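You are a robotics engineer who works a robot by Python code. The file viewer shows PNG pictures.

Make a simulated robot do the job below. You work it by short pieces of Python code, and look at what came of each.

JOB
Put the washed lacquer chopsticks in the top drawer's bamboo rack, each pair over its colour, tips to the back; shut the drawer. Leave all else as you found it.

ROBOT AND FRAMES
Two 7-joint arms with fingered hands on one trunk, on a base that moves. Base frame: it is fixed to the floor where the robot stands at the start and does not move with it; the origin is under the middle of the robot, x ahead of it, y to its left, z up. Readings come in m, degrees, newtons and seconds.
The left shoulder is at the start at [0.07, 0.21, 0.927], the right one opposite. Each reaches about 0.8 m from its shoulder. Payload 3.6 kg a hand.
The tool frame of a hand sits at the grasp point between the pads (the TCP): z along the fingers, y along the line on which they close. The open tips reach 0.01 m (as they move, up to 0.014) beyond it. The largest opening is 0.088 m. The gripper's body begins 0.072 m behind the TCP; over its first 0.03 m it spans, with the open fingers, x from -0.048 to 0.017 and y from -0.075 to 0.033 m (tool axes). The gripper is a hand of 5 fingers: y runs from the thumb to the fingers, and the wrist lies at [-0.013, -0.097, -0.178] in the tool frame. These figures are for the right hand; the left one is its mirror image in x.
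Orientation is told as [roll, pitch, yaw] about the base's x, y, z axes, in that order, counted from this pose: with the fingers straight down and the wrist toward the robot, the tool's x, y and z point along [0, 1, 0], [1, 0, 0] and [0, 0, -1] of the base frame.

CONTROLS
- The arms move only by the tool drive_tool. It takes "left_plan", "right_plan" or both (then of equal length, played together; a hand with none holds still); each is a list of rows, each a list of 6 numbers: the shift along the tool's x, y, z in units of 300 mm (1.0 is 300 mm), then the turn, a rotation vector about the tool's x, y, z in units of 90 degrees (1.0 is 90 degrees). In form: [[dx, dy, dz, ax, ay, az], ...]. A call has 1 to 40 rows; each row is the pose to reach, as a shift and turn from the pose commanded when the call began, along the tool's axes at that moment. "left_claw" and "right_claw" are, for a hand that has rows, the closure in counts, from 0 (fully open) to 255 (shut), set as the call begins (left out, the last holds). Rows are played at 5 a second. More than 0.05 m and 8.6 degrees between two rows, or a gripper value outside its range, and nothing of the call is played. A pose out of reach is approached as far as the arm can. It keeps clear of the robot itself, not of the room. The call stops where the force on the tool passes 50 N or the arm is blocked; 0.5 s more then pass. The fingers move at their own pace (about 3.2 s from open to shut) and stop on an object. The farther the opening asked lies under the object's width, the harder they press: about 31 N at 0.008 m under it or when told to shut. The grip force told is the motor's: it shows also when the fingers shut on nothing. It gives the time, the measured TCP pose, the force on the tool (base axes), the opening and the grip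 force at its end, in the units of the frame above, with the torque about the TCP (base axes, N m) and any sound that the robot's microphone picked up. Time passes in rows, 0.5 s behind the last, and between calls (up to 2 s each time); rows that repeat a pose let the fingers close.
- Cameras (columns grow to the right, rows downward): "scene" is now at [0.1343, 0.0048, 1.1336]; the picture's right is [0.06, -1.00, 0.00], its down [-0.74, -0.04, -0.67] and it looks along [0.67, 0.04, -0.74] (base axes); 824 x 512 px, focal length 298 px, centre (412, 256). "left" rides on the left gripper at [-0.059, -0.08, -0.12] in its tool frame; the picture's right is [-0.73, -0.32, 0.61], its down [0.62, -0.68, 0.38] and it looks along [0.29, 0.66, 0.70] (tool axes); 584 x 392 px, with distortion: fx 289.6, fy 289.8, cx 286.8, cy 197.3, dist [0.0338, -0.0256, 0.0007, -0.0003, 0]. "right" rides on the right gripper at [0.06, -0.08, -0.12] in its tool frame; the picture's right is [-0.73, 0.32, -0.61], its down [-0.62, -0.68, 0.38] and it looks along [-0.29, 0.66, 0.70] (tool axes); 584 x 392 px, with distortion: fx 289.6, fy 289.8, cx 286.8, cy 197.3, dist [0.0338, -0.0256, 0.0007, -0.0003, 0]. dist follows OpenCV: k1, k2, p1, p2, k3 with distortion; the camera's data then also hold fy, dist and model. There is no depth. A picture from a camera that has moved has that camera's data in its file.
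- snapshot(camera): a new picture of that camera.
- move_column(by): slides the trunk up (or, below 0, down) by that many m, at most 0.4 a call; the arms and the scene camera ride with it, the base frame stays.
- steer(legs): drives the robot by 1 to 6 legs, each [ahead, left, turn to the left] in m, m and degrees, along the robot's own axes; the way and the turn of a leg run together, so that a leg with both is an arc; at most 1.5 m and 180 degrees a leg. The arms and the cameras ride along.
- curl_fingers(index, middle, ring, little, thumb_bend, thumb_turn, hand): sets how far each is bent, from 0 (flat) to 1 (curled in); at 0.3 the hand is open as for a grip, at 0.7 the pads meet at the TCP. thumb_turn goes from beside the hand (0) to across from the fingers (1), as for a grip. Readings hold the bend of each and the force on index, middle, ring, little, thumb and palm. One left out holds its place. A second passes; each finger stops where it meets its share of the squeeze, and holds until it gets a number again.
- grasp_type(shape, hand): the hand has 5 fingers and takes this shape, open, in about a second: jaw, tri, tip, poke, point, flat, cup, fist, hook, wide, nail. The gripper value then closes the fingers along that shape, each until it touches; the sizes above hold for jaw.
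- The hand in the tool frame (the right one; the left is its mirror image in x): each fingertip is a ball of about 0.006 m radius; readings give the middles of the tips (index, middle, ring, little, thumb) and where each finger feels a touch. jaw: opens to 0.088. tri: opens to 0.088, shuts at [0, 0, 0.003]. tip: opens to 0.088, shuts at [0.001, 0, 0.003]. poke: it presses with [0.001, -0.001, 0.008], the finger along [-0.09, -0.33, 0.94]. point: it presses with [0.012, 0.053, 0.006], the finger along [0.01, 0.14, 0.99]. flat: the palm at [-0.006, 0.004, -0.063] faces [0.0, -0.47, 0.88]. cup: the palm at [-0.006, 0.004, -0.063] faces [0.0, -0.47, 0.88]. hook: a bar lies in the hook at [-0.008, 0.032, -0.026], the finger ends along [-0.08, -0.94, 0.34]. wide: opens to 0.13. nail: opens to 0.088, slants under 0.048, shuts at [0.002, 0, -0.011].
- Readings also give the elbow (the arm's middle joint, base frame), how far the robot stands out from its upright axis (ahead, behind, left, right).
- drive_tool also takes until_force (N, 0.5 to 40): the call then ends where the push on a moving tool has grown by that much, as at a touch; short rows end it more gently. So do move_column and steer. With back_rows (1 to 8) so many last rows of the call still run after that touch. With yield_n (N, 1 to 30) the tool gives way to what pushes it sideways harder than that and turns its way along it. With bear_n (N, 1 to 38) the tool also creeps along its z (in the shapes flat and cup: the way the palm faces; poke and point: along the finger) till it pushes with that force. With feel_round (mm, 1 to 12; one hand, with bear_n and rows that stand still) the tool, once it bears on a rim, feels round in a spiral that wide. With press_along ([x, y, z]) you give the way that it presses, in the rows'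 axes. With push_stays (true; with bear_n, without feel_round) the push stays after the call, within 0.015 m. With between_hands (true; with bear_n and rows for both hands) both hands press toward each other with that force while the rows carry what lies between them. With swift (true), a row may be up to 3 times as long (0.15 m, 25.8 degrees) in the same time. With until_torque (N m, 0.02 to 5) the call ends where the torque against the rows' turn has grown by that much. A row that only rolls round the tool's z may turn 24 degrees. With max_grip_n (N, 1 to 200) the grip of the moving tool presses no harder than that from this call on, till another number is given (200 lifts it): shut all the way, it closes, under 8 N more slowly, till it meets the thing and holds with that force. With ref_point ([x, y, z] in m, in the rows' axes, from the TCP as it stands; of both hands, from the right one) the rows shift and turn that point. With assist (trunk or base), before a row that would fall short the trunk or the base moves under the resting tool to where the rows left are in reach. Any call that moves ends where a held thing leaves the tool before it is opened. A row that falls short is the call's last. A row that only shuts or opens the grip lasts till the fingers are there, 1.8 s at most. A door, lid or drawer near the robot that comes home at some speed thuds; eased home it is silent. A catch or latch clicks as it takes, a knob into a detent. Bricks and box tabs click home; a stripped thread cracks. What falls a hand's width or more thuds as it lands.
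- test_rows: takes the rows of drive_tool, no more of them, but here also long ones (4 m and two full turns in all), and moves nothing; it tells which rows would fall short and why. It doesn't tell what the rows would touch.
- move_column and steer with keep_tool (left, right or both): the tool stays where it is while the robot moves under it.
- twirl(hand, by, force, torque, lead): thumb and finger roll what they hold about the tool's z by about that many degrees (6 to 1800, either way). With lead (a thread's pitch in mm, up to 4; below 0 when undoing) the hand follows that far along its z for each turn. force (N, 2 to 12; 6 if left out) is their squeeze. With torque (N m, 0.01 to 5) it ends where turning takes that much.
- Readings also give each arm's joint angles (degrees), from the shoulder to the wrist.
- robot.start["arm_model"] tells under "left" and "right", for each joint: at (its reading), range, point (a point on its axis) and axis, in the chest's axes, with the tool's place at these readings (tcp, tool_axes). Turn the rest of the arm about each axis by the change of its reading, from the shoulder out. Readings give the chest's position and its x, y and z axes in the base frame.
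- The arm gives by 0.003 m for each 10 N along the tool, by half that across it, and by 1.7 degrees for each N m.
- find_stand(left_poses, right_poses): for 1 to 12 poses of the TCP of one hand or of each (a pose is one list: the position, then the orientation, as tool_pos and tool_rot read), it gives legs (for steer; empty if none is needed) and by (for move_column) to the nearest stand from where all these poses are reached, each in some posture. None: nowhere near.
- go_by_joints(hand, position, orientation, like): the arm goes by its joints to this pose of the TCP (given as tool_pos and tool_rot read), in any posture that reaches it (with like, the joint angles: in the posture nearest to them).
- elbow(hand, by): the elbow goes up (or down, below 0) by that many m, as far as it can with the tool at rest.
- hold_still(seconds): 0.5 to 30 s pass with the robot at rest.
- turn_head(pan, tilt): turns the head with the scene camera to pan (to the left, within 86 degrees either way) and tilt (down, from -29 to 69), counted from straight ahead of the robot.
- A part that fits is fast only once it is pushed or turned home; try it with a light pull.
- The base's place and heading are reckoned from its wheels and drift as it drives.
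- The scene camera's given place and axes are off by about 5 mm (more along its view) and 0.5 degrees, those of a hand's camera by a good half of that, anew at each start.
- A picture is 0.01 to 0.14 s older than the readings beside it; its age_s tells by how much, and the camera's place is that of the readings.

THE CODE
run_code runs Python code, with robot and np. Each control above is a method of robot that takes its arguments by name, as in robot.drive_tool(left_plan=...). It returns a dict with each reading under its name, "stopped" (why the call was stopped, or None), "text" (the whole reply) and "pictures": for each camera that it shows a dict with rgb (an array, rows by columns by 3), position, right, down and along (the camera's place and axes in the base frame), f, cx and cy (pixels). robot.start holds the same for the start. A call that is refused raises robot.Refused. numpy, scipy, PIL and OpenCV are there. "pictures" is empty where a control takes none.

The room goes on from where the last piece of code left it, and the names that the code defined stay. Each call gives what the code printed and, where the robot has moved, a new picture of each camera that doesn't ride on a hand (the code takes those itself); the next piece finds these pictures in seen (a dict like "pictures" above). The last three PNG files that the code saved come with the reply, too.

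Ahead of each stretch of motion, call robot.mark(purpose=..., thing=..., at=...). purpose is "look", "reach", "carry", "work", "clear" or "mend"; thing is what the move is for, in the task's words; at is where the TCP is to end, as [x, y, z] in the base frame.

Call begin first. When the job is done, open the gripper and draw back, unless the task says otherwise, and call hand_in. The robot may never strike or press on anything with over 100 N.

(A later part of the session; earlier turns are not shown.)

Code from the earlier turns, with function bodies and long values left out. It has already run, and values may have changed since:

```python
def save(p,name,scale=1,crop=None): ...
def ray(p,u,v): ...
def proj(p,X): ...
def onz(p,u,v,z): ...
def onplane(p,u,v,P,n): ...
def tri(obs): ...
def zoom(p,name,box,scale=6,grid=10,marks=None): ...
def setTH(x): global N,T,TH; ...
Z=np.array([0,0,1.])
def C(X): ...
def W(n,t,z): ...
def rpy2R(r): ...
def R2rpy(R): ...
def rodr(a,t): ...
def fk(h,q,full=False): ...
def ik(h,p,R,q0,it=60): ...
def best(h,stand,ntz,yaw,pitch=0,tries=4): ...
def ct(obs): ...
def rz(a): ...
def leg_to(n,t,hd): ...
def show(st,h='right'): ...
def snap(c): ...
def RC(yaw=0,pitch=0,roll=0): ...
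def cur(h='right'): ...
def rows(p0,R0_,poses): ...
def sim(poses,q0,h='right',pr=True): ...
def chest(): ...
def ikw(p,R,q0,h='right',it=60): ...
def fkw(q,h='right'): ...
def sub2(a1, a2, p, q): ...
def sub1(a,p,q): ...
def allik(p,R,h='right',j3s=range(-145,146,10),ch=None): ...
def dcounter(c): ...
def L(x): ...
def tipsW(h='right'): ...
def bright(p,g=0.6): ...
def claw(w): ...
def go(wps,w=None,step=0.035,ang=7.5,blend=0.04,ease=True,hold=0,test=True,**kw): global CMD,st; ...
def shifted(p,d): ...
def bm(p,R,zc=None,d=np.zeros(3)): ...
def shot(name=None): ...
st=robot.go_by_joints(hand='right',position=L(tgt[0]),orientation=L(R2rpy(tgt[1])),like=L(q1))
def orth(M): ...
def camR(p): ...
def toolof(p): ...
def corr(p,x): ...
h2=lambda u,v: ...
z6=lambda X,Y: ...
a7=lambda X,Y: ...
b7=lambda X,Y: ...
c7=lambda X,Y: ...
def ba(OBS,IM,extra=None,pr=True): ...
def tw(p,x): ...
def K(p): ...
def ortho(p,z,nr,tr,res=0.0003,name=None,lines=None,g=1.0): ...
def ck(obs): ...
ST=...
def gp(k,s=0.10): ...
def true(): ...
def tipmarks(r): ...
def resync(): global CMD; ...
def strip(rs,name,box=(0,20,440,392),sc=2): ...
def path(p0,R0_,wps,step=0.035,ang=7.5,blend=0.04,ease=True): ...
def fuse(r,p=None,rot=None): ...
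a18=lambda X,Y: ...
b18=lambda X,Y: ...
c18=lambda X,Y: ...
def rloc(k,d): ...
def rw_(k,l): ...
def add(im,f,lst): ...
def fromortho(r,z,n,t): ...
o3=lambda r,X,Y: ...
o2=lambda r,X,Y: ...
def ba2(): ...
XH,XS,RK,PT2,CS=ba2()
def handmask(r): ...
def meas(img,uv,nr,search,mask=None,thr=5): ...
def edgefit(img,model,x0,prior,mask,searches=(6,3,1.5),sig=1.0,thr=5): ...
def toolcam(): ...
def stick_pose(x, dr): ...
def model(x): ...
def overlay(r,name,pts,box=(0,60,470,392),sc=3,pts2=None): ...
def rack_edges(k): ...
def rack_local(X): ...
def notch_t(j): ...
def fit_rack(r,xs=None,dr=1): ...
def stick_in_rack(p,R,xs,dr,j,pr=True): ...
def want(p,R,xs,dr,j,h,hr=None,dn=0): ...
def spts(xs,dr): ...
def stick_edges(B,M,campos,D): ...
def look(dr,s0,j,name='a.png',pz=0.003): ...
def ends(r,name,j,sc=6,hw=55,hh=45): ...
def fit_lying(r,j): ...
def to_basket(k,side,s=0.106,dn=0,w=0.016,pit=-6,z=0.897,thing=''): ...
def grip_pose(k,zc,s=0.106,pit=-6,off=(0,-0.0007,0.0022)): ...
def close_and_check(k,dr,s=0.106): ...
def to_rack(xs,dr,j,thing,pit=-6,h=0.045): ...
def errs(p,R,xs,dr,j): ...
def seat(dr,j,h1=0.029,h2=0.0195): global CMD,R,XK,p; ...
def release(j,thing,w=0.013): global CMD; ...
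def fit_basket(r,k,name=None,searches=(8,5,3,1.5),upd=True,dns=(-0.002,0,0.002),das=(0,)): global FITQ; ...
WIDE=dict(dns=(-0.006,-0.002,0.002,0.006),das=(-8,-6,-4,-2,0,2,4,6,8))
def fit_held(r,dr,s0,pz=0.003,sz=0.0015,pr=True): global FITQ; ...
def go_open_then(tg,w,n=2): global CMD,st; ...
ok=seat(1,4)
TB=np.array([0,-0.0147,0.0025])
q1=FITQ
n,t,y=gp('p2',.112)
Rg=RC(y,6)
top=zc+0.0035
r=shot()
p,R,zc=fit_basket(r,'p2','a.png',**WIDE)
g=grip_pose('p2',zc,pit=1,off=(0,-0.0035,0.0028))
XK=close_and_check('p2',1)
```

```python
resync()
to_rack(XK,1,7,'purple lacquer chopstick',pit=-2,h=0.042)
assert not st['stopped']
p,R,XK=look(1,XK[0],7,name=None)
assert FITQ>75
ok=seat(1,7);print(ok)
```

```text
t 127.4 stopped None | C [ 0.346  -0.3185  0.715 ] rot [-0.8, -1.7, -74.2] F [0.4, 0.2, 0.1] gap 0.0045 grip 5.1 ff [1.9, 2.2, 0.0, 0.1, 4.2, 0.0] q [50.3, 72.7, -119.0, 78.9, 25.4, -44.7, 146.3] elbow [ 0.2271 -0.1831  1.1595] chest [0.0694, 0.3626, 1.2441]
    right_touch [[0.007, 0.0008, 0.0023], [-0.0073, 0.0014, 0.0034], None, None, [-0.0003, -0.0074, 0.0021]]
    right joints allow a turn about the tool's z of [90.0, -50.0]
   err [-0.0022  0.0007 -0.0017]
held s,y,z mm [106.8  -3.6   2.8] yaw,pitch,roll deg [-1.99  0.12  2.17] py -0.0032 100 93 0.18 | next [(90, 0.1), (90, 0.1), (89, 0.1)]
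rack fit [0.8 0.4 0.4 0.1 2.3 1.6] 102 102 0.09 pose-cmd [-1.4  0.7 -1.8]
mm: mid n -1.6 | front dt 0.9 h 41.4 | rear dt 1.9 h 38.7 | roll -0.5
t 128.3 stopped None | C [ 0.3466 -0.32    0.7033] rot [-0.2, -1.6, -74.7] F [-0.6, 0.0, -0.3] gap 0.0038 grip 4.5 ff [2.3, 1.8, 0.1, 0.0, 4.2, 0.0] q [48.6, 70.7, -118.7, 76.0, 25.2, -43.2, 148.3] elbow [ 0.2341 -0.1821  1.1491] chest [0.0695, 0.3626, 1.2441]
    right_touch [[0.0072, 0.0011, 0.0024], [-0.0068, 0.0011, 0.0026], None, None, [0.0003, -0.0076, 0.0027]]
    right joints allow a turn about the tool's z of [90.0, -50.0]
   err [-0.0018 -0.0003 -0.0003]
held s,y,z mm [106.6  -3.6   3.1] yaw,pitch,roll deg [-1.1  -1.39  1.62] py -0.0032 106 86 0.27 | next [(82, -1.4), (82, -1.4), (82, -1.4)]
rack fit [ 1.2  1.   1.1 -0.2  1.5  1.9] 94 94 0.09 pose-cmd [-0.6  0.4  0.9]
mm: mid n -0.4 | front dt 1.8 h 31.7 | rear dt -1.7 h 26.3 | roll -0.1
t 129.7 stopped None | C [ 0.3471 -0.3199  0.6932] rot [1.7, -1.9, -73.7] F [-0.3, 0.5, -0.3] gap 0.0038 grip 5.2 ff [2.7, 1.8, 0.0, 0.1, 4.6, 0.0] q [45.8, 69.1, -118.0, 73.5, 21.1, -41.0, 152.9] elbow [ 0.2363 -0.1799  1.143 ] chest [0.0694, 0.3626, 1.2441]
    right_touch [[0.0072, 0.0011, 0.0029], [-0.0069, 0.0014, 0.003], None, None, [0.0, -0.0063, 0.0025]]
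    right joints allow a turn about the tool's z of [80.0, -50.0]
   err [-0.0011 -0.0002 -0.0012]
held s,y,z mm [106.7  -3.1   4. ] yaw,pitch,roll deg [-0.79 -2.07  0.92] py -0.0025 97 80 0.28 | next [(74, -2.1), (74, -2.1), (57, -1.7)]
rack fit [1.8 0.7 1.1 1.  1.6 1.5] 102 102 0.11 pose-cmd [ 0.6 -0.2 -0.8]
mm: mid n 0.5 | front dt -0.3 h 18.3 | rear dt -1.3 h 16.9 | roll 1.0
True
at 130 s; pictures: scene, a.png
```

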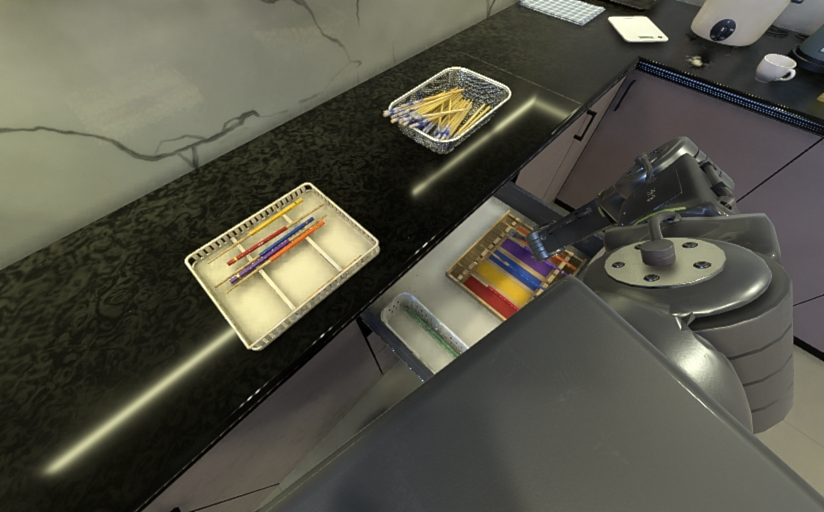

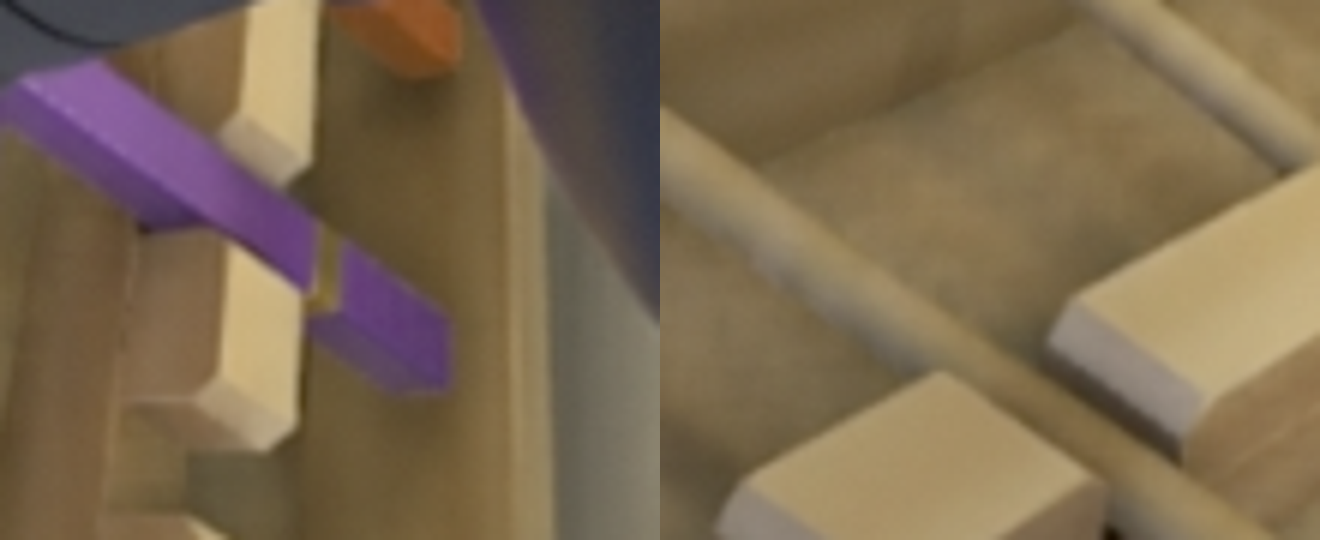

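```python
release(7,'purple lacquer chopstick',w=0.015)
r=to_basket('y2',-1,dn=0.015,pit=12,z=0.908,w=None,s=0.111,thing='yellow lacquer chopstick')
p,R,zc=fit_basket(r,'y2','a.png');print(st['right_fingertips'])
assert FITQ>60
TB=np.array([0,st['right_fingertips'][4][1],0.0025])
CMD=[p,R];n,t,y=gp('y2',.111);Rg=RC(y,12);top=zc+0.0035
go([(W(n+0.0003,t,top+0.0048)-Rg@TB,Rg)],step=0.005,ease=1)
r=shot();zoom(r,'a.png',(180,170,360,330),5)
```

```text
t 131.4 stopped None | C [ 0.3471 -0.32    0.6933] rot [1.7, -1.9, -73.7] F [0.9, -0.2, -0.4] gap 0.0147 grip 0.2 ff [0.0, 0.1, 0.1, 0.1, 0.1, 0.1] q [45.9, 69.1, -118.0, 73.5, 21.1, -41.1, 152.9] elbow [ 0.2363 -0.1799  1.143 ] chest [0.0694, 0.3626, 1.2441]
    left_mean force [0.01, 0.09, -0.12]
    right_mean force [0.13, 0.01, 0.01]
    right joints allow a turn about the tool's z of [80.0, -50.0]
   err [-0.0017 -0.0001 -0.0003]
lying mm: mid n, dt front, h front, dt rear, h rear [ 0.6 -0.1 18.   0.  17.7] 93 74 0.27
t 137.4 stopped None | C [0.6111 0.2121 0.907 ] rot [0.2, 12.0, 17.4] F [0.2, -0.8, 0.2] gap 0.0147 grip 0.0 ff [0.0, 0.0, 0.0, 0.0, 0.0, 0.0] q [80.0, 28.7, -105.6, 110.9, 48.0, -69.4, 83.0] elbow [ 0.4519 -0.0642  1.1902] chest [0.0705, 0.3647, 1.2438]
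    right joints allow a turn about the tool's z of [100.0, -130.0]
   err [-0.0016  0.0006 -0.001 ]
y2 moved by (mm, mrad) [-0.6  1.3  0.9  0.  -0.1] 135 108 0.39 grip point [0.5971 0.2077 0.3515]
[[0.007, 0.0143, 0.004], [-0.0076, 0.013, 0.0031], [-0.0209, -0.0055, -0.0462], [-0.0311, -0.0077, -0.0514], [0.0, -0.0139, 0.002]]
t 138.8 stopped None | C [0.613  0.211  0.8904] rot [0.2, 12.0, 17.4] F [0.3, 0.0, 0.0] gap 0.0147 grip 0.1 ff [0.1, 0.1, 0.1, 0.0, 0.0, 0.0] q [78.1, 28.1, -106.2, 109.1, 46.2, -68.1, 83.0] elbow [ 0.4507 -0.0607  1.1775] chest [0.0705, 0.3646, 1.2438]
    right joints allow a turn about the tool's z of [90.0, -130.0]
   err [ 0.0015 -0.0018  0.0007]
at 139 s; pictures: scene, b.png, a.png
```

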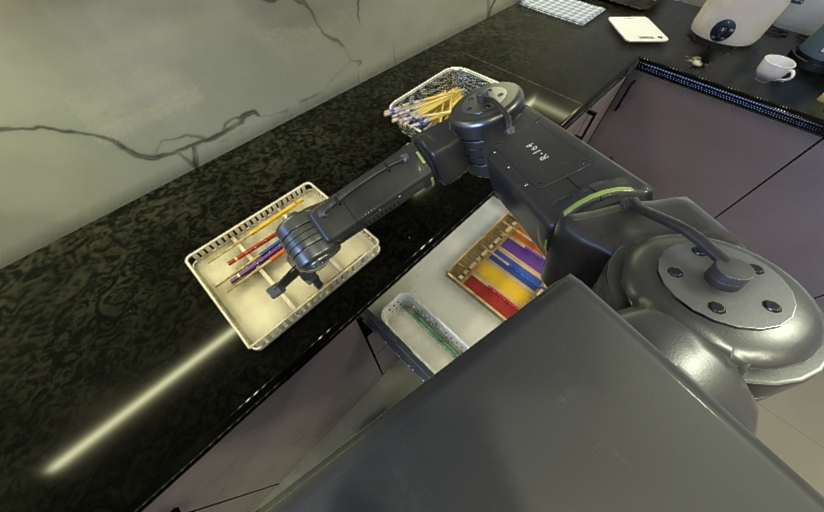

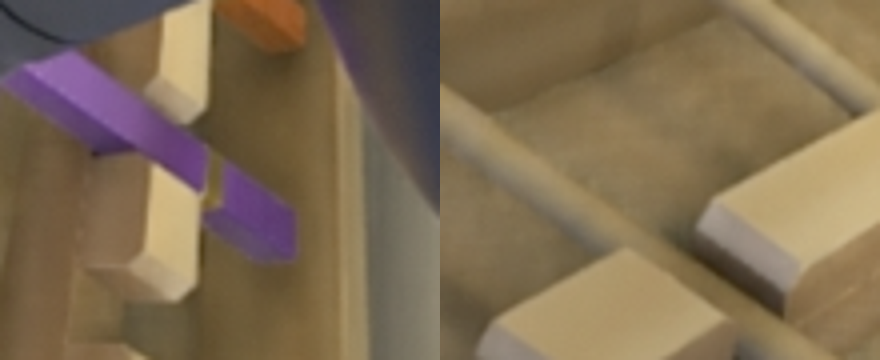

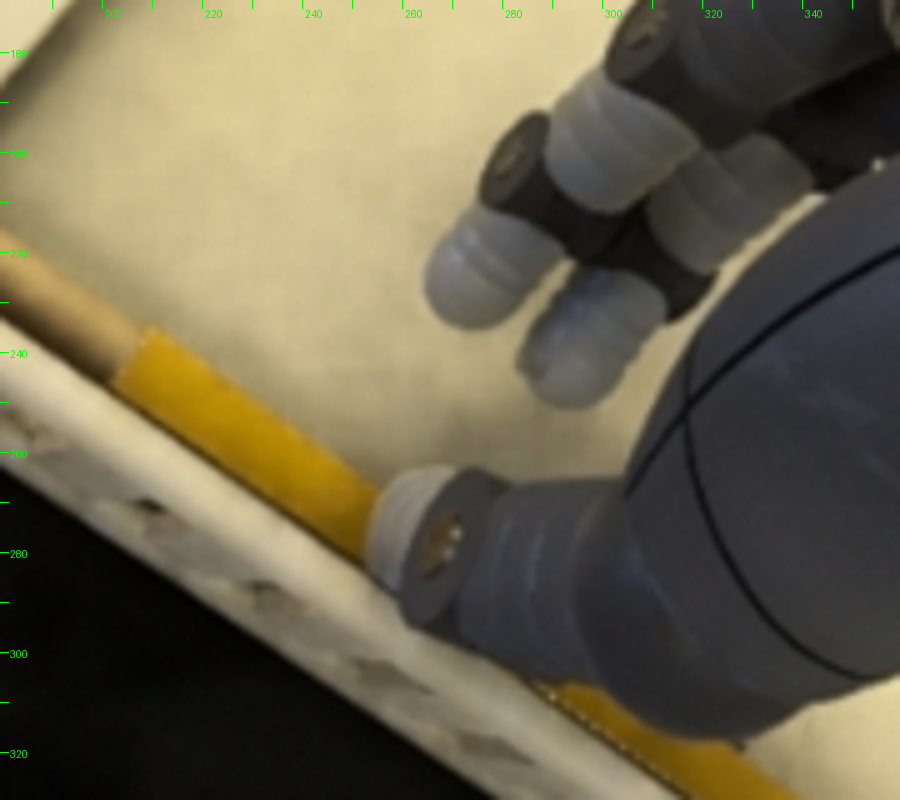

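```python
go([(CMD[0]+W(-0.001,0,-0.0022),CMD[1])],step=0.004,ease=0)
r=shot();p,R,zc=fit_basket(r,'y2',upd=False);print(C(p+R@TB),[C(p+R@np.array(x)) for x in st.get('right_touch',[]) if x])
```

```text
t 139.4 stopped None | C [0.6114 0.2116 0.8896] rot [0.2, 12.0, 17.4] F [0.7, -0.1, 2.6] gap 0.0147 grip 0.0 ff [0.1, 0.0, 0.0, 0.0, 3.3, 0.0] q [77.9, 28.2, -106.2, 109.2, 45.9, -68.1, 83.2] elbow [ 0.4507 -0.0611  1.1772] chest [0.0702, 0.3646, 1.2438]
    right_touch [None, None, None, None, [0.0014, -0.0185, 0.005]]
    right joints allow a turn about the tool's z of [90.0, -130.0]
   err [ 0.0009 -0.0012  0.0021]
y2 moved by (mm, mrad) [ 0.1 -0.1 -2.5  0.2 -0.1] 102 66 0.37 grip point [0.5971 0.2077 0.3515]
[0.598  0.2116 0.8895] [array([0.593 , 0.2129, 0.888 ])]
at 139 s; pictures: scene
```

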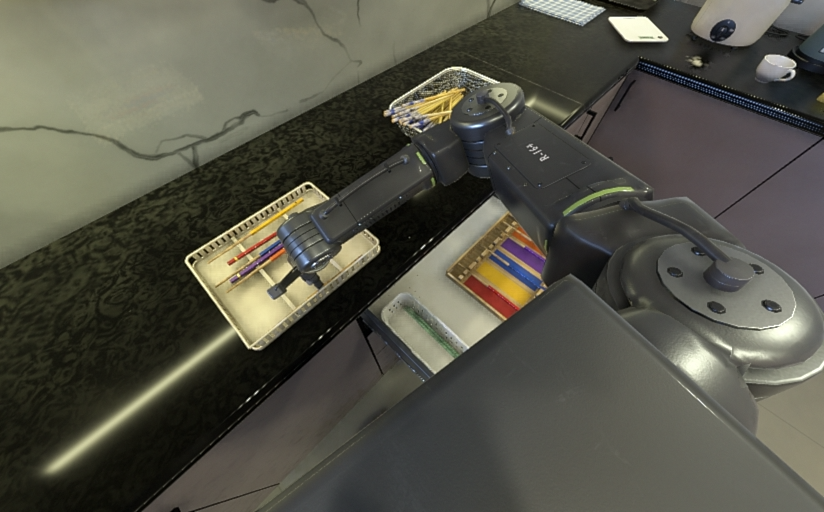

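```python
robot.mark(purpose='work',thing='yellow lacquer chopstick',at=L(CMD[0]+W(0.018,0,0.0005)))
go([(CMD[0]+W(0.018,0,0.0005),CMD[1])],step=0.003,ease=1)
r=shot();old=ST['y2'];ST['y2']=tuple((a[0]+0.010,a[1]) for a in old)
p,R,zc=fit_basket(r,'y2','a.png',dns=(-0.01,-0.006,-0.002,0.002,0.006,0.01,0.014),das=(-9,-6,-3,0,3,6,9));print(C(p+R@TB),[C(p+R@np.array(x)) for x in st.get('right_touch',[]) if x])
```

```text
t 141.5 stopped None | C [0.6291 0.2108 0.8905] rot [-0.1, 11.9, 17.7] F [-1.0, -0.2, -1.1] gap 0.0139 grip 0.0 ff [0.0, 0.1, 0.0, 0.0, 0.1, 0.0] q [78.2, 27.0, -105.5, 105.3, 47.8, -66.8, 80.0] elbow [ 0.4547 -0.0568  1.1779] chest [0.0705, 0.3647, 1.2438]
    right joints allow a turn about the tool's z of [90.0, -120.0]
   err [ 0.0006 -0.002   0.0025]
y2 moved by (mm, mrad) [ 9.6 -1.7 66.1 -0.1  0.5] 115 89 0.2 grip point [0.6163 0.2059 4.1387]
[0.6155 0.2108 0.8913] []
at 142 s; pictures: scene, a.png
```

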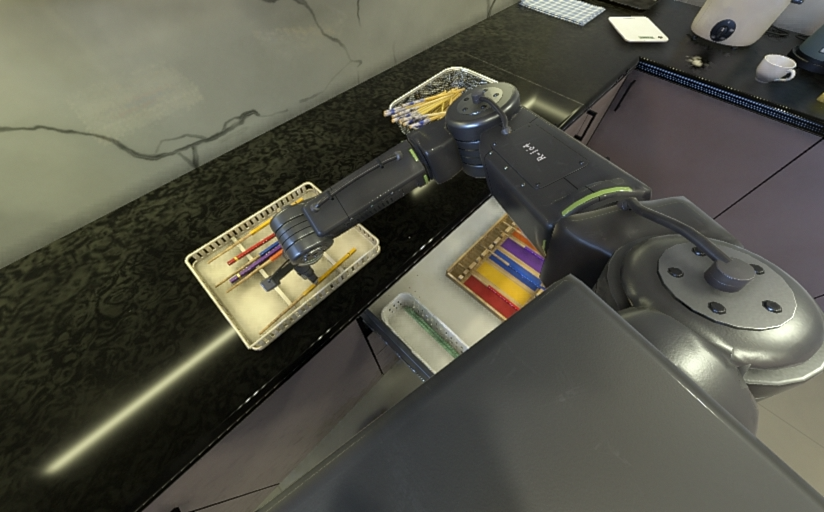

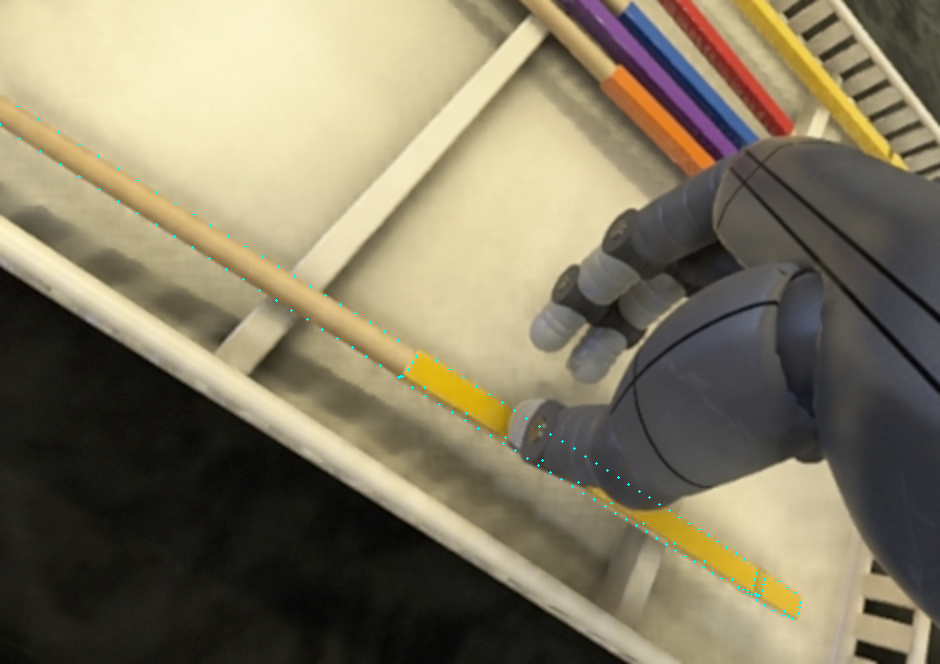

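```python
robot.mark(purpose='reach',thing='yellow lacquer chopstick',at=L(grip_pose('y2',zc)[0]))
CMD=[p,R];g=grip_pose('y2',zc,pit=6,off=(0,-0.003,0.003));print(C(g[0]))
go([(p+W(-0.002,0,0.003),R),(g[0]+0.009*Z,g[1]),g],step=0.005,ang=3,blend=0.002,ease=0)
XK=close_and_check('y2',1);print(st['right_fingertips'])
```

```text
[0.6196 0.2062 0.8844]
t 143.0 stopped None | C [0.6198 0.2052 0.8836] rot [-0.1, 6.2, 21.3] F [0.0, -0.3, -0.1] gap 0.015 grip 0.0 ff [0.0, 0.0, 0.1, 0.0, 0.0, 0.1] q [77.0, 29.9, -108.2, 110.5, 37.2, -64.6, 83.4] elbow [ 0.4444 -0.0654  1.1757] chest [0.0706, 0.3663, 1.2445]
    right joints allow a turn about the tool's z of [110.0, -40.0]
   err [ 0.0002 -0.001  -0.0008]
t 144.5 stopped None | C [0.6197 0.2053 0.8838] rot [-0.1, 6.2, 21.3] F [0.1, 0.7, 1.4] gap 0.0015 grip 4.6 ff [3.1, 1.9, 0.1, 0.1, 5.3, 0.1] q [77.0, 29.9, -108.2, 110.5, 37.2, -64.6, 83.4] elbow [ 0.4444 -0.0654  1.1757] chest [0.0704, 0.3663, 1.2445]
    left_mean force [0.01, 0.02, -0.03]
    right_mean force [-0.24, 0.09, 0.37]
    right_touch [[0.0068, 0.0005, 0.0048], [-0.0068, 0.0008, 0.0027], None, None, [-0.0004, -0.006, 0.0037]]
    right joints allow a turn about the tool's z of [110.0, -40.0]
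   err [ 0.0001 -0.0009 -0.0006]
held s,y,z mm [105.8  -3.    2.2] yaw,pitch,roll deg [-0.85 -0.13  2.25] py -0.0027 104 102 0.17 | next [(100, -0.1), (100, -0.1), (100, -0.1)]
[[0.0069, 0.0055, 0.0044], [-0.007, 0.0064, 0.0029], [-0.0208, -0.006, -0.0498], [-0.0307, -0.0072, -0.0545], [0.0001, -0.0112, 0.0031]]
at 144 s; pictures: scene
```

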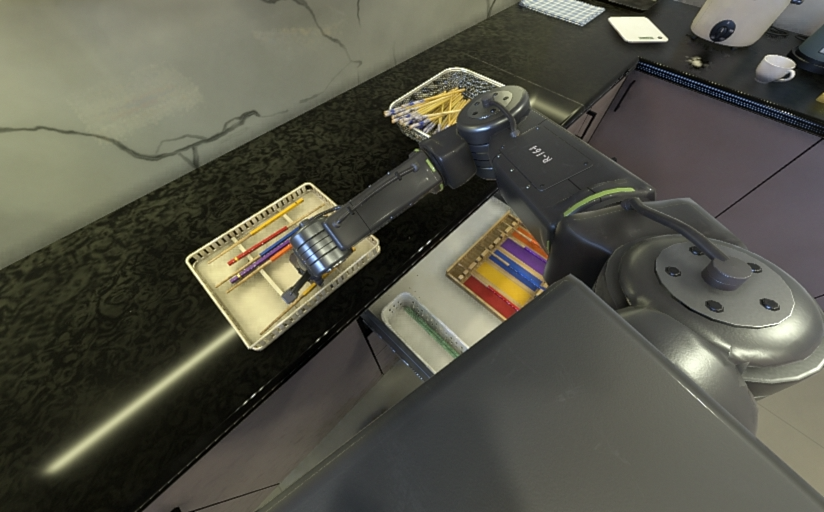

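```python
robot.mark(purpose='carry',thing='yellow lacquer chopstick',at=L(W(0.347,-0.173,0.694)))
go([(CMD[0]+0.035*Z,CMD[1])],step=0.012,ease=2)
XK=fit_held(shot(),1,XK[0]);print(st['right_fingertips'])
```

```text
t 146.0 stopped None | C [0.6187 0.2056 0.9184] rot [-0.1, 6.2, 21.3] F [0.4, 0.5, -0.4] gap 0.0015 grip 5.3 ff [2.9, 2.3, 0.0, 0.0, 5.1, 0.1] q [80.2, 31.5, -105.8, 114.3, 41.3, -67.6, 82.0] elbow [ 0.4443 -0.077   1.189 ] chest [0.0705, 0.3662, 1.2445]
    right_touch [[0.0071, 0.0004, 0.0038], [-0.0074, 0.0021, 0.0033], None, None, [0.0003, -0.0054, 0.0024]]
    right joints allow a turn about the tool's z of [110.0, -50.0]
   err [-0.0009 -0.0005 -0.001 ]
held s,y,z mm [106.1  -2.8   2.6] yaw,pitch,roll deg [-1.37 -2.17  1.2 ] py -0.0021 109 103 0.22 | next [(101, -2.2), (101, -2.2), (101, -2.2)]
[[0.0069, 0.0055, 0.0044], [-0.007, 0.0064, 0.0029], [-0.0207, -0.0051, -0.0527], [-0.031, -0.0044, -0.0582], [0.0001, -0.0112, 0.0031]]
at 146 s; pictures: scene
```

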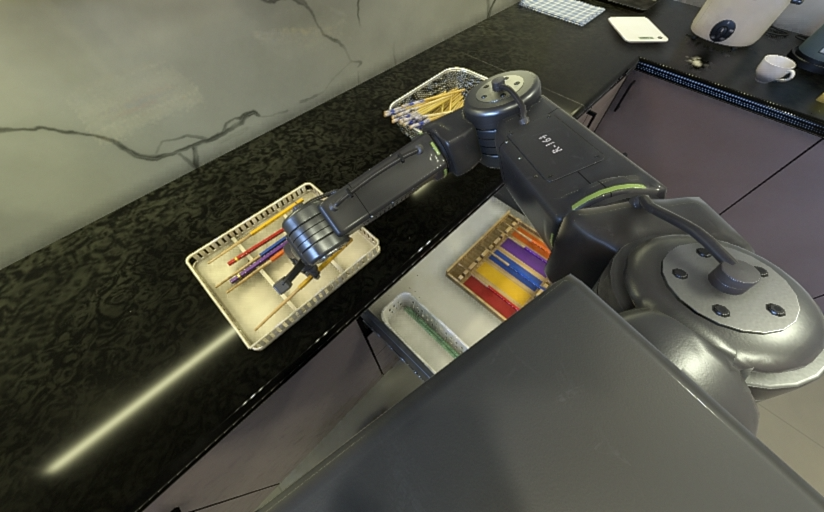

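```python
resync()
to_rack(XK,1,2,'yellow lacquer chopstick',pit=0,h=0.044)
assert not st['stopped']
p,R,XK=look(1,XK[0],2,name=None)
assert FITQ>75
ok=seat(1,2);print(ok)
```

```text
t 153.0 stopped None | C [ 0.3475 -0.1744  0.7155] rot [2.2, 0.0, -74.2] F [-0.3, -0.5, 0.1] gap 0.0012 grip 5.3 ff [3.2, 2.1, 0.0, 0.0, 5.3, 0.0] q [45.6, 70.7, -116.1, 103.2, 15.5, -66.6, 162.2] elbow [ 0.2302 -0.1846  1.1485] chest [0.0696, 0.3636, 1.2451]
    right_touch [[0.0074, 0.0011, 0.0042], [-0.0072, 0.0023, 0.0025], None, None, [0.0012, -0.0062, 0.0029]]
    right joints allow a turn about the tool's z of [50.0, -100.0]
   err [ 0.0007  0.0015 -0.0028]
held s,y,z mm [105.6  -2.7   2.9] yaw,pitch,roll deg [-1.85 -2.59  1.29] py -0.0022 109 96 0.22 | next [(94, -2.6), (94, -2.6), (94, -2.6)]
rack fit [ 0.2 -0.8  0.2 -0.3  2.2  1.4] 160 154 0.12 pose-cmd [ 1.1  1.  -2.2]
mm: mid n 1.6 | front dt 0.5 h 42.1 | rear dt 1.5 h 40.7 | roll -1.4
t 154.1 stopped None | C [ 0.345  -0.1753  0.7038] rot [3.0, 0.2, -74.1] F [0.7, -0.1, -0.4] gap 0.0012 grip 5.4 ff [3.1, 2.2, 0.2, 0.1, 5.3, 0.1] q [43.9, 69.2, -116.0, 100.9, 14.2, -65.2, 164.2] elbow [ 0.2332 -0.1799  1.1405] chest [0.0695, 0.3636, 1.2451]
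    right_touch [[0.0084, 0.0004, 0.0038], [-0.0074, 0.0023, 0.003], None, None, [0.0013, -0.0057, 0.0032]]
    right joints allow a turn about the tool's z of [50.0, -90.0]
   err [-0.0012  0.0005  0.0003]
held s,y,z mm [105.7  -2.6   3.1] yaw,pitch,roll deg [-1.76 -2.83  1.29] py -0.0022 114 98 0.18 | next [(95, -2.8), (95, -2.8), (95, -2.8)]
rack fit [ 0.7  0.5  1.  -0.9  1.9  1.3] 175 171 0.12 pose-cmd [-0.6  0.6  1.4]
mm: mid n -0.7 | front dt 0.2 h 30.1 | rear dt 1.0 h 30.2 | roll -1.4
t 155.3 stopped None | C [ 0.3474 -0.1749  0.6931] rot [2.9, 0.3, -74.5] F [0.4, -0.9, -0.1] gap 0.0012 grip 5.3 ff [2.7, 2.4, 0.0, 0.1, 5.2, 0.0] q [40.2, 67.7, -112.2, 98.1, 14.3, -64.5, 163.6] elbow [ 0.2334 -0.1781  1.1306] chest [0.0697, 0.3636, 1.2446]
    right_touch [[0.0084, 0.0009, 0.0046], [-0.0074, 0.0019, 0.0029], None, None, [0.0, -0.0058, 0.0022]]
    right joints allow a turn about the tool's z of [60.0, -90.0]
   err [ 0.0011  0.0008 -0.0012]
held s,y,z mm [105.5  -2.6   2.9] yaw,pitch,roll deg [-1.79 -2.82  0.5 ] py -0.0022 101 92 0.22 | next [(90, -2.8), (77, -1.2), (77, -2.7)]
rack fit [ 0.9 -0.9  0.6 -0.   1.3  0.4] 162 158 0.14 pose-cmd [ 1.  -0.1 -0.8]
mm: mid n 1.2 | front dt 0.2 h 18.8 | rear dt -0.5 h 18.9 | roll -0.8
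True
at 155 s; pictures: scene, a.png
```

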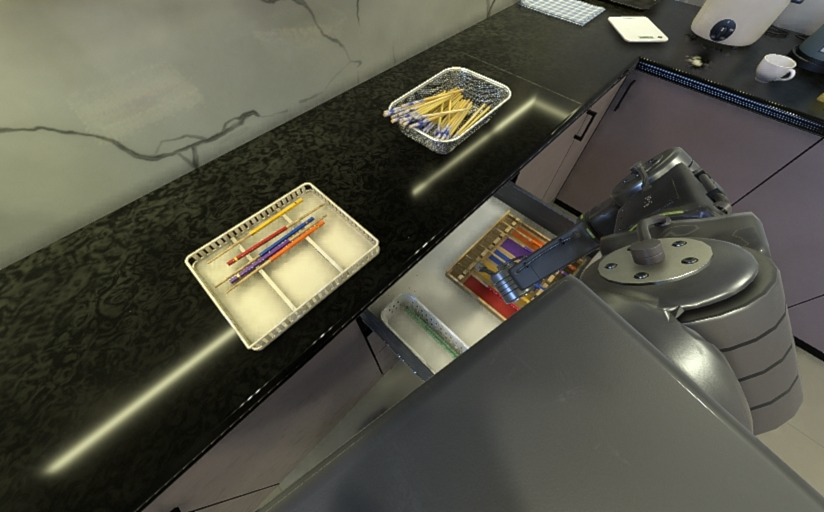

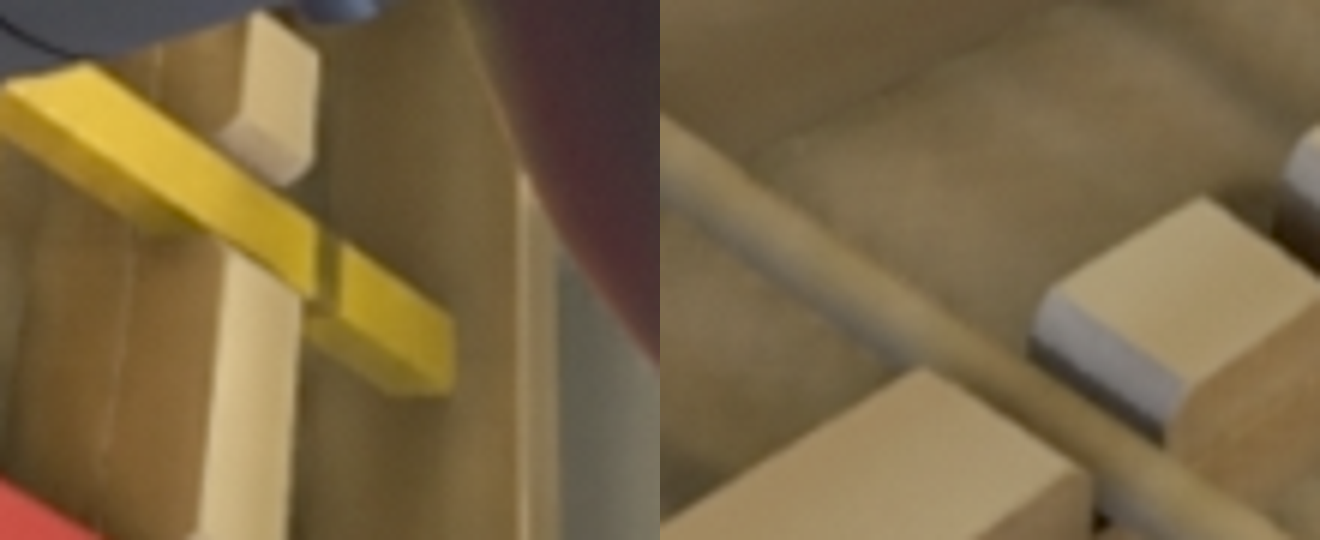

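```python
nrm=rw_(RK,[0,1,0])-rw_(RK,[0,0,0])
print('side wall top',[rack_local(onplane(CS['R18'],*a18(*xy),rw_(RK,[0,0.0285,0]),nrm)) for xy in [(535,257),(900,548),(990,610)]])
release(2,'yellow lacquer chopstick',w=0.015)
r=to_basket('r1',-1,dn=0.002,pit=-4,z=0.903,w=None,thing='red lacquer chopstick')
p,R,zc=fit_basket(r,'r1','a.png');q1=FITQ
for k in ('b1','p1','o1','y1'): fit_basket(r,k,upd=False,searches=(4,3,1.5))
print(st['right_fingertips'])
```

```text
side wall top [array([-0.127 ,  0.0285,  0.0157]), array([-0.0686,  0.0285,  0.0112]), array([-0.0532,  0.0285,  0.0119])]
t 157.0 stopped None | C [ 0.3472 -0.1749  0.6932] rot [2.9, 0.3, -74.6] F [0.3, -0.2, 0.3] gap 0.0125 grip 0.1 ff [0.1, 0.0, 0.1, 0.0, 0.0, 0.0] q [40.2, 67.8, -112.2, 98.1, 14.3, -64.5, 163.7] elbow [ 0.2334 -0.1781  1.1306] chest [0.0696, 0.3636, 1.2446]
    left_mean force [0.03, -0.04, 0.14]
    right_mean force [-0.23, 0.18, 0.08]
    right joints allow a turn about the tool's z of [60.0, -90.0]
   err [-0.0001  0.0009 -0.0002]
lying mm: mid n, dt front, h front, dt rear, h rear [ 0.8  0.2 18.1  0.  18.6] 102 92 0.17
t 163.5 stopped None | C [0.7861 0.2133 0.8991] rot [-0.3, -3.7, 15.3] F [0.0, -0.1, -0.6] gap 0.0125 grip 0.1 ff [0.0, 0.1, 0.0, 0.0, 0.0, 0.0] q [68.8, 15.4, -89.7, 74.5, 33.8, -58.0, 66.3] elbow [0.4686 0.005  1.1331] chest [0.0708, 0.3654, 1.2439]
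    right joints allow a turn about the tool's z of [70.0, -40.0]
   err [-0.0004  0.0027 -0.0039]
r1 moved by (mm, mrad) [ 1.  -1.6 -1.3 -0.6 -0.5] 120 119 0.16 grip point [ 0.7855  0.209  -2.1609]
b1 moved by (mm, mrad) [ 0.5  0.5 -2.3  0.5 -0.4] 127 112 0.17 grip point [0.7596 0.2175 1.2174]
p1 moved by (mm, mrad) [ 0.5 -1.9  4.3  0.3  0.1] 92 74 0.21 grip point [0.7459 0.2275 0.2365]
o1 moved by (mm, mrad) [ 0.8  0.8 -0.5  0.4  0.2] 60 53 0.24 grip point [0.7323 0.2073 1.1413]
y1 moved by (mm, mrad) [-0.4  1.   2.  -0.  -1.1] 78 75 0.08 grip point [0.8271 0.2015 1.3697]
[[0.0077, 0.0139, 0.0045], [-0.0072, 0.0128, 0.0037], [-0.0211, -0.0058, -0.0454], [-0.0294, -0.0063, -0.0525], [-0.0002, -0.015, 0.0028]]
at 164 s; pictures: scene, b.png, a.png
```

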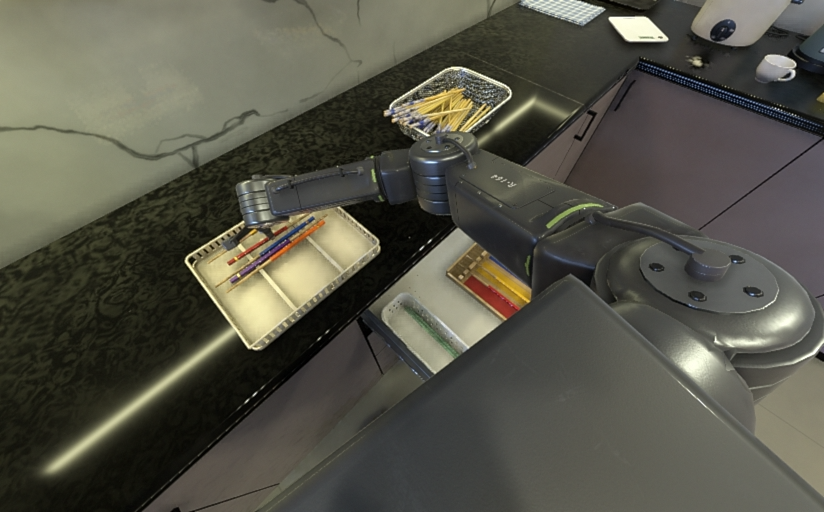

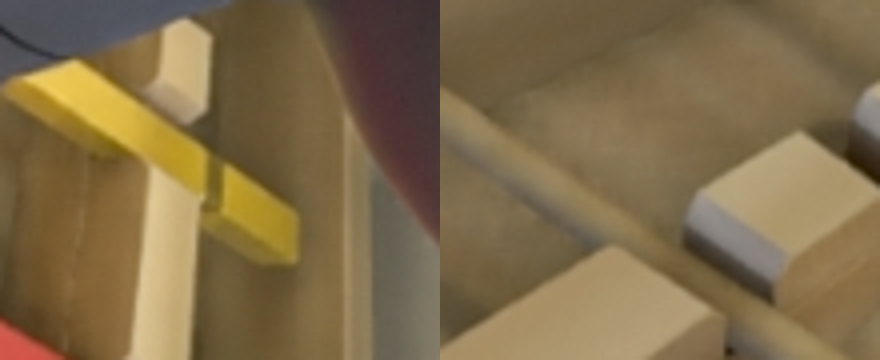

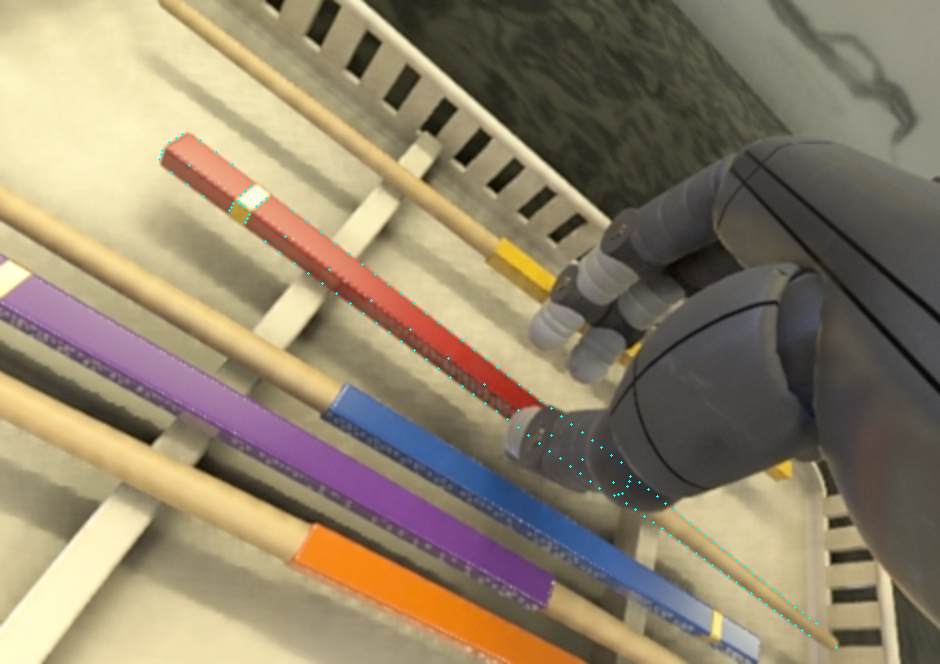

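```python
CMD=[p,R];g=grip_pose('r1',zc,pit=-3,off=(0,-0.002,0.003));print(C(g[0]))
go([g],step=0.007,ease=1)
XK=close_and_check('r1',-1);print(st['right_fingertips'])
```

```text
[0.7873 0.2089 0.8843]
t 164.7 stopped None | C [0.7875 0.2081 0.885 ] rot [0.0, -3.2, 14.8] F [-0.1, 0.6, -0.3] gap 0.0125 grip 0.0 ff [0.0, 0.1, 0.1, 0.0, 0.0, 0.0] q [68.0, 15.0, -90.8, 72.2, 33.9, -55.8, 66.8] elbow [0.4676 0.0067 1.1291] chest [0.0714, 0.3666, 1.2451]
    right joints allow a turn about the tool's z of [70.0, -40.0]
   err [ 0.0001 -0.0008  0.0007]
t 165.8 stopped None | C [0.7875 0.2081 0.885 ] rot [0.0, -3.2, 14.8] F [0.6, 0.3, 0.8] gap 0.0029 grip 5.3 ff [3.1, 2.5, 0.0, 0.0, 5.5, 0.0] q [68.1, 15.0, -90.9, 72.2, 33.9, -55.8, 66.8] elbow [0.473  0.0104 1.1335] chest [0.0714, 0.3667, 1.2451]
    left_mean force [-0.11, 0.06, 0.03]
    right_mean force [0.04, -0.06, -0.08]
    right_touch [[0.0086, 0.0015, 0.0032], [-0.008, 0.0035, 0.003], None, None, [0.0003, -0.0053, 0.0035]]
    right joints allow a turn about the tool's z of [70.0, -40.0]
   err [ 0.0001 -0.0008  0.0007]
held s,y,z mm [106.7  -1.3   3.6] yaw,pitch,roll deg [-1.74  0.52  3.02] py -0.0014 117 115 0.13 | next [(114, 0.5), (114, 0.5), (114, 0.5)]
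[[0.008, 0.0072, 0.004], [-0.0087, 0.0064, 0.003], [-0.0203, -0.006, -0.048], [-0.03, -0.0076, -0.054], [0.0003, -0.0092, 0.0039]]
at 166 s; pictures: scene
```

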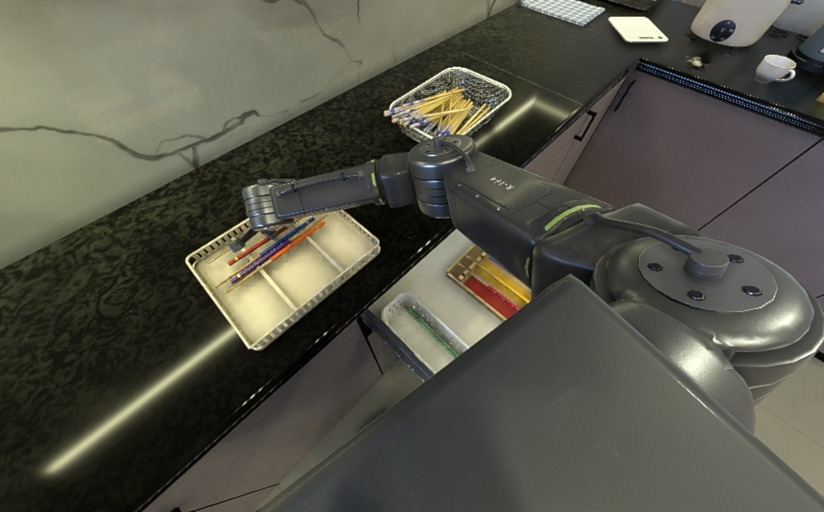

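```python
resync()
to_rack(XK,-1,0,'red lacquer chopstick',pit=-1,h=0.044)
assert not st['stopped']
p,R,XK=look(-1,XK[0],0,name=None)
assert FITQ>75
ok=seat(-1,0,h2=0.0205);print(ok)
```

```text
t 172.8 stopped None | C [ 0.3476 -0.1135  0.7197] rot [-0.4, -1.3, 105.7] F [0.2, 0.1, 0.2] gap 0.0029 grip 5.3 ff [3.1, 2.5, 0.0, 0.0, 5.5, 0.1] q [45.2, 72.9, -108.8, 78.9, 147.2, -44.7, -140.6] elbow [ 0.2253 -0.1852  1.1548] chest [0.0696, 0.3642, 1.2458]
    right_touch [[0.0075, 0.002, 0.0022], [-0.0078, 0.0031, 0.0031], None, None, [0.0003, -0.0049, 0.0028]]
    right joints allow a turn about the tool's z of [30.0, -160.0]
   err [ 0.0005 -0.0012  0.0003]
held s,y,z mm [106.6  -1.1   4.1] yaw,pitch,roll deg [-1.69  0.45  1.36] py -0.0012 111 102 0.21 | next [(100, 0.5), (100, 0.5), (100, 0.5)]
rack fit [ 0.3 -0.9  0.4  0.4 -2.6  1.5] 79 79 0.12 pose-cmd [ 1.2 -1.1  0.5]
mm: mid n 1.3 | front dt -1.0 h 43.8 | rear dt -0.8 h 44.5 | roll 0.1
t 174.1 stopped None | C [ 0.3448 -0.1109  0.7047] rot [-0.1, -1.1, 105.9] F [0.4, 0.4, -0.9] gap 0.0028 grip 5.3 ff [3.2, 2.9, 0.0, 0.1, 6.1, 0.0] q [37.9, 70.6, -101.3, 75.5, 145.2, -45.3, -140.2] elbow [ 0.2225 -0.182   1.142 ] chest [0.0691, 0.3631, 1.2463]
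    right_touch [[0.0084, 0.0026, 0.0034], [-0.0086, 0.0028, 0.0034], None, None, [-0.0006, -0.0048, 0.0033]]
    right joints allow a turn about the tool's z of [140.0, -160.0]
   err [-0.0022  0.0015 -0.0001]
held s,y,z mm [106.2  -1.7   3.3] yaw,pitch,roll deg [-4.77 -0.06  1.13] py -0.001 112 83 0.3 | next [(79, -0.1), (79, -0.1), (79, 2.9)]
rack fit [ 0.3 -0.4  0.4  0.3 -1.3  0.4] 68 68 0.11 pose-cmd [-1.2  0.9 -0.3]
mm: mid n -0.8 | front dt -3.8 h 29.1 | rear dt 6.4 h 30.1 | roll 0.0
OFF
False
at 174 s; pictures: scene, a.png
```

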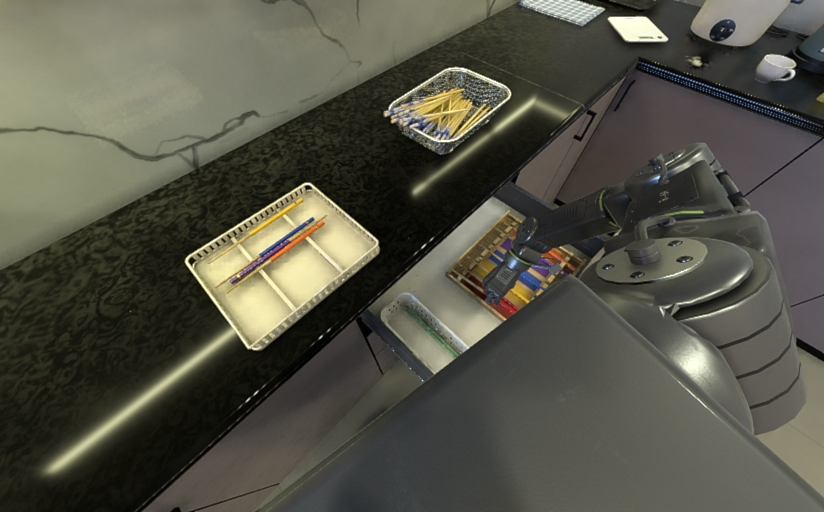

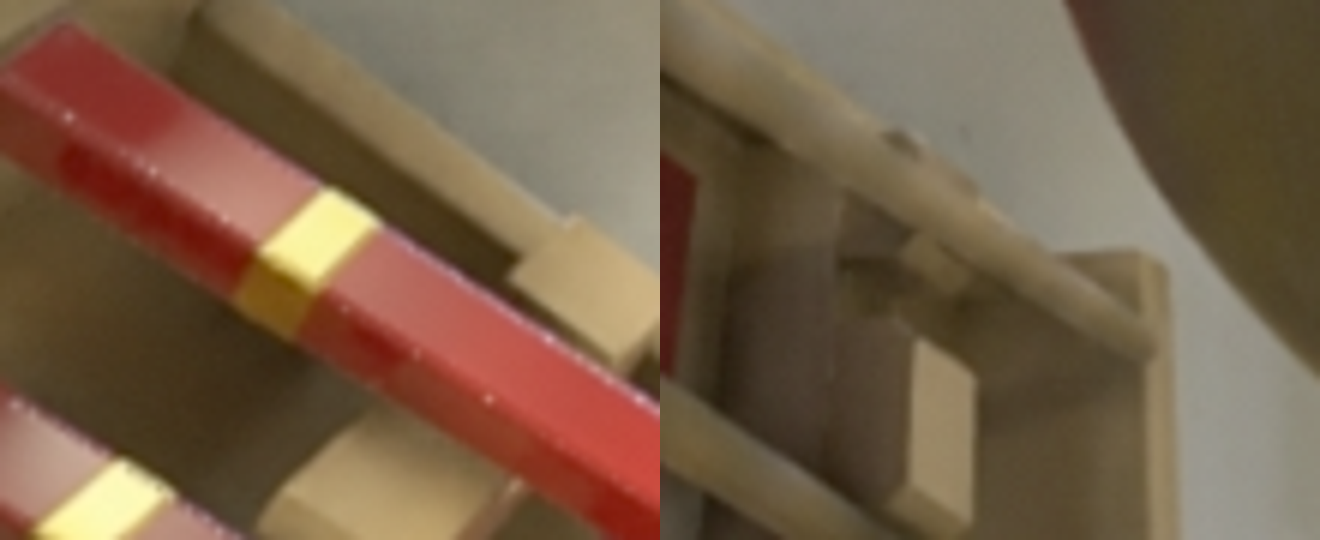

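```python
ok=seat(-1,0,h1=0.030,h2=0.0205);print(ok)
```

```text
t 174.8 stopped None | C [ 0.345  -0.1112  0.7049] rot [0.0, -1.2, 102.8] F [0.7, -0.2, -0.9] gap 0.0028 grip 5.2 ff [3.2, 2.9, 0.0, 0.0, 6.1, 0.0] q [36.9, 71.2, -100.5, 75.9, 147.1, -44.0, -139.6] elbow [ 0.2178 -0.1802  1.1394] chest [0.0691, 0.363, 1.2462]
    right_touch [[0.008, 0.0022, 0.0032], [-0.0078, 0.0026, 0.0029], None, None, [-0.0012, -0.0044, 0.0023]]
    right joints allow a turn about the tool's z of [130.0, -160.0]
   err [-0.0018  0.0006 -0.0002]
held s,y,z mm [106.2  -1.9   3.2] yaw,pitch,roll deg [-4.8   0.25 -0.05] py -0.001 109 85 0.18 | next [(83, 0.3), (83, 0.3), (83, 0.3)]
rack fit [ 0.9 -0.2 -0.   0.4 -1.6  1.8] 67 66 0.13 pose-cmd [-0.8  0.  -0.3]
mm: mid n -0.8 | front dt -0.4 h 29.8 | rear dt 0.2 h 29.8 | roll -1.2
t 176.1 stopped None | C [ 0.3481 -0.111   0.6948] rot [0.0, -1.2, 102.6] F [1.3, 0.1, 0.2] gap 0.0032 grip 4.8 ff [3.1, 2.4, 0.0, 0.1, 6.1, 0.0] q [32.6, 69.5, -95.2, 73.5, 145.4, -45.0, -138.9] elbow [ 0.2191 -0.1795  1.1296] chest [0.069, 0.3629, 1.2464]
    right_touch [[0.0074, 0.0019, 0.0027], [-0.0082, 0.0033, 0.003], None, None, [-0.0006, -0.0055, 0.0031]]
    right joints allow a turn about the tool's z of [130.0, -170.0]
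   err [ 0.0013  0.0006 -0.0006]
held s,y,z mm [106.4  -2.1   3.1] yaw,pitch,roll deg [-4.32  0.87  1.54] py -0.0014 104 82 0.27 | next [(78, 0.9), (78, 0.9), (78, 0.9)]
rack fit [ 0.5 -0.1  1.3  0.5 -2.   0.6] 60 60 0.12 pose-cmd [1.8 0.7 0.9]
mm: mid n 1.6 | front dt 1.3 h 22.5 | rear dt -0.6 h 20.1 | roll 0.3
True
at 176 s; pictures: scene, a.png
```

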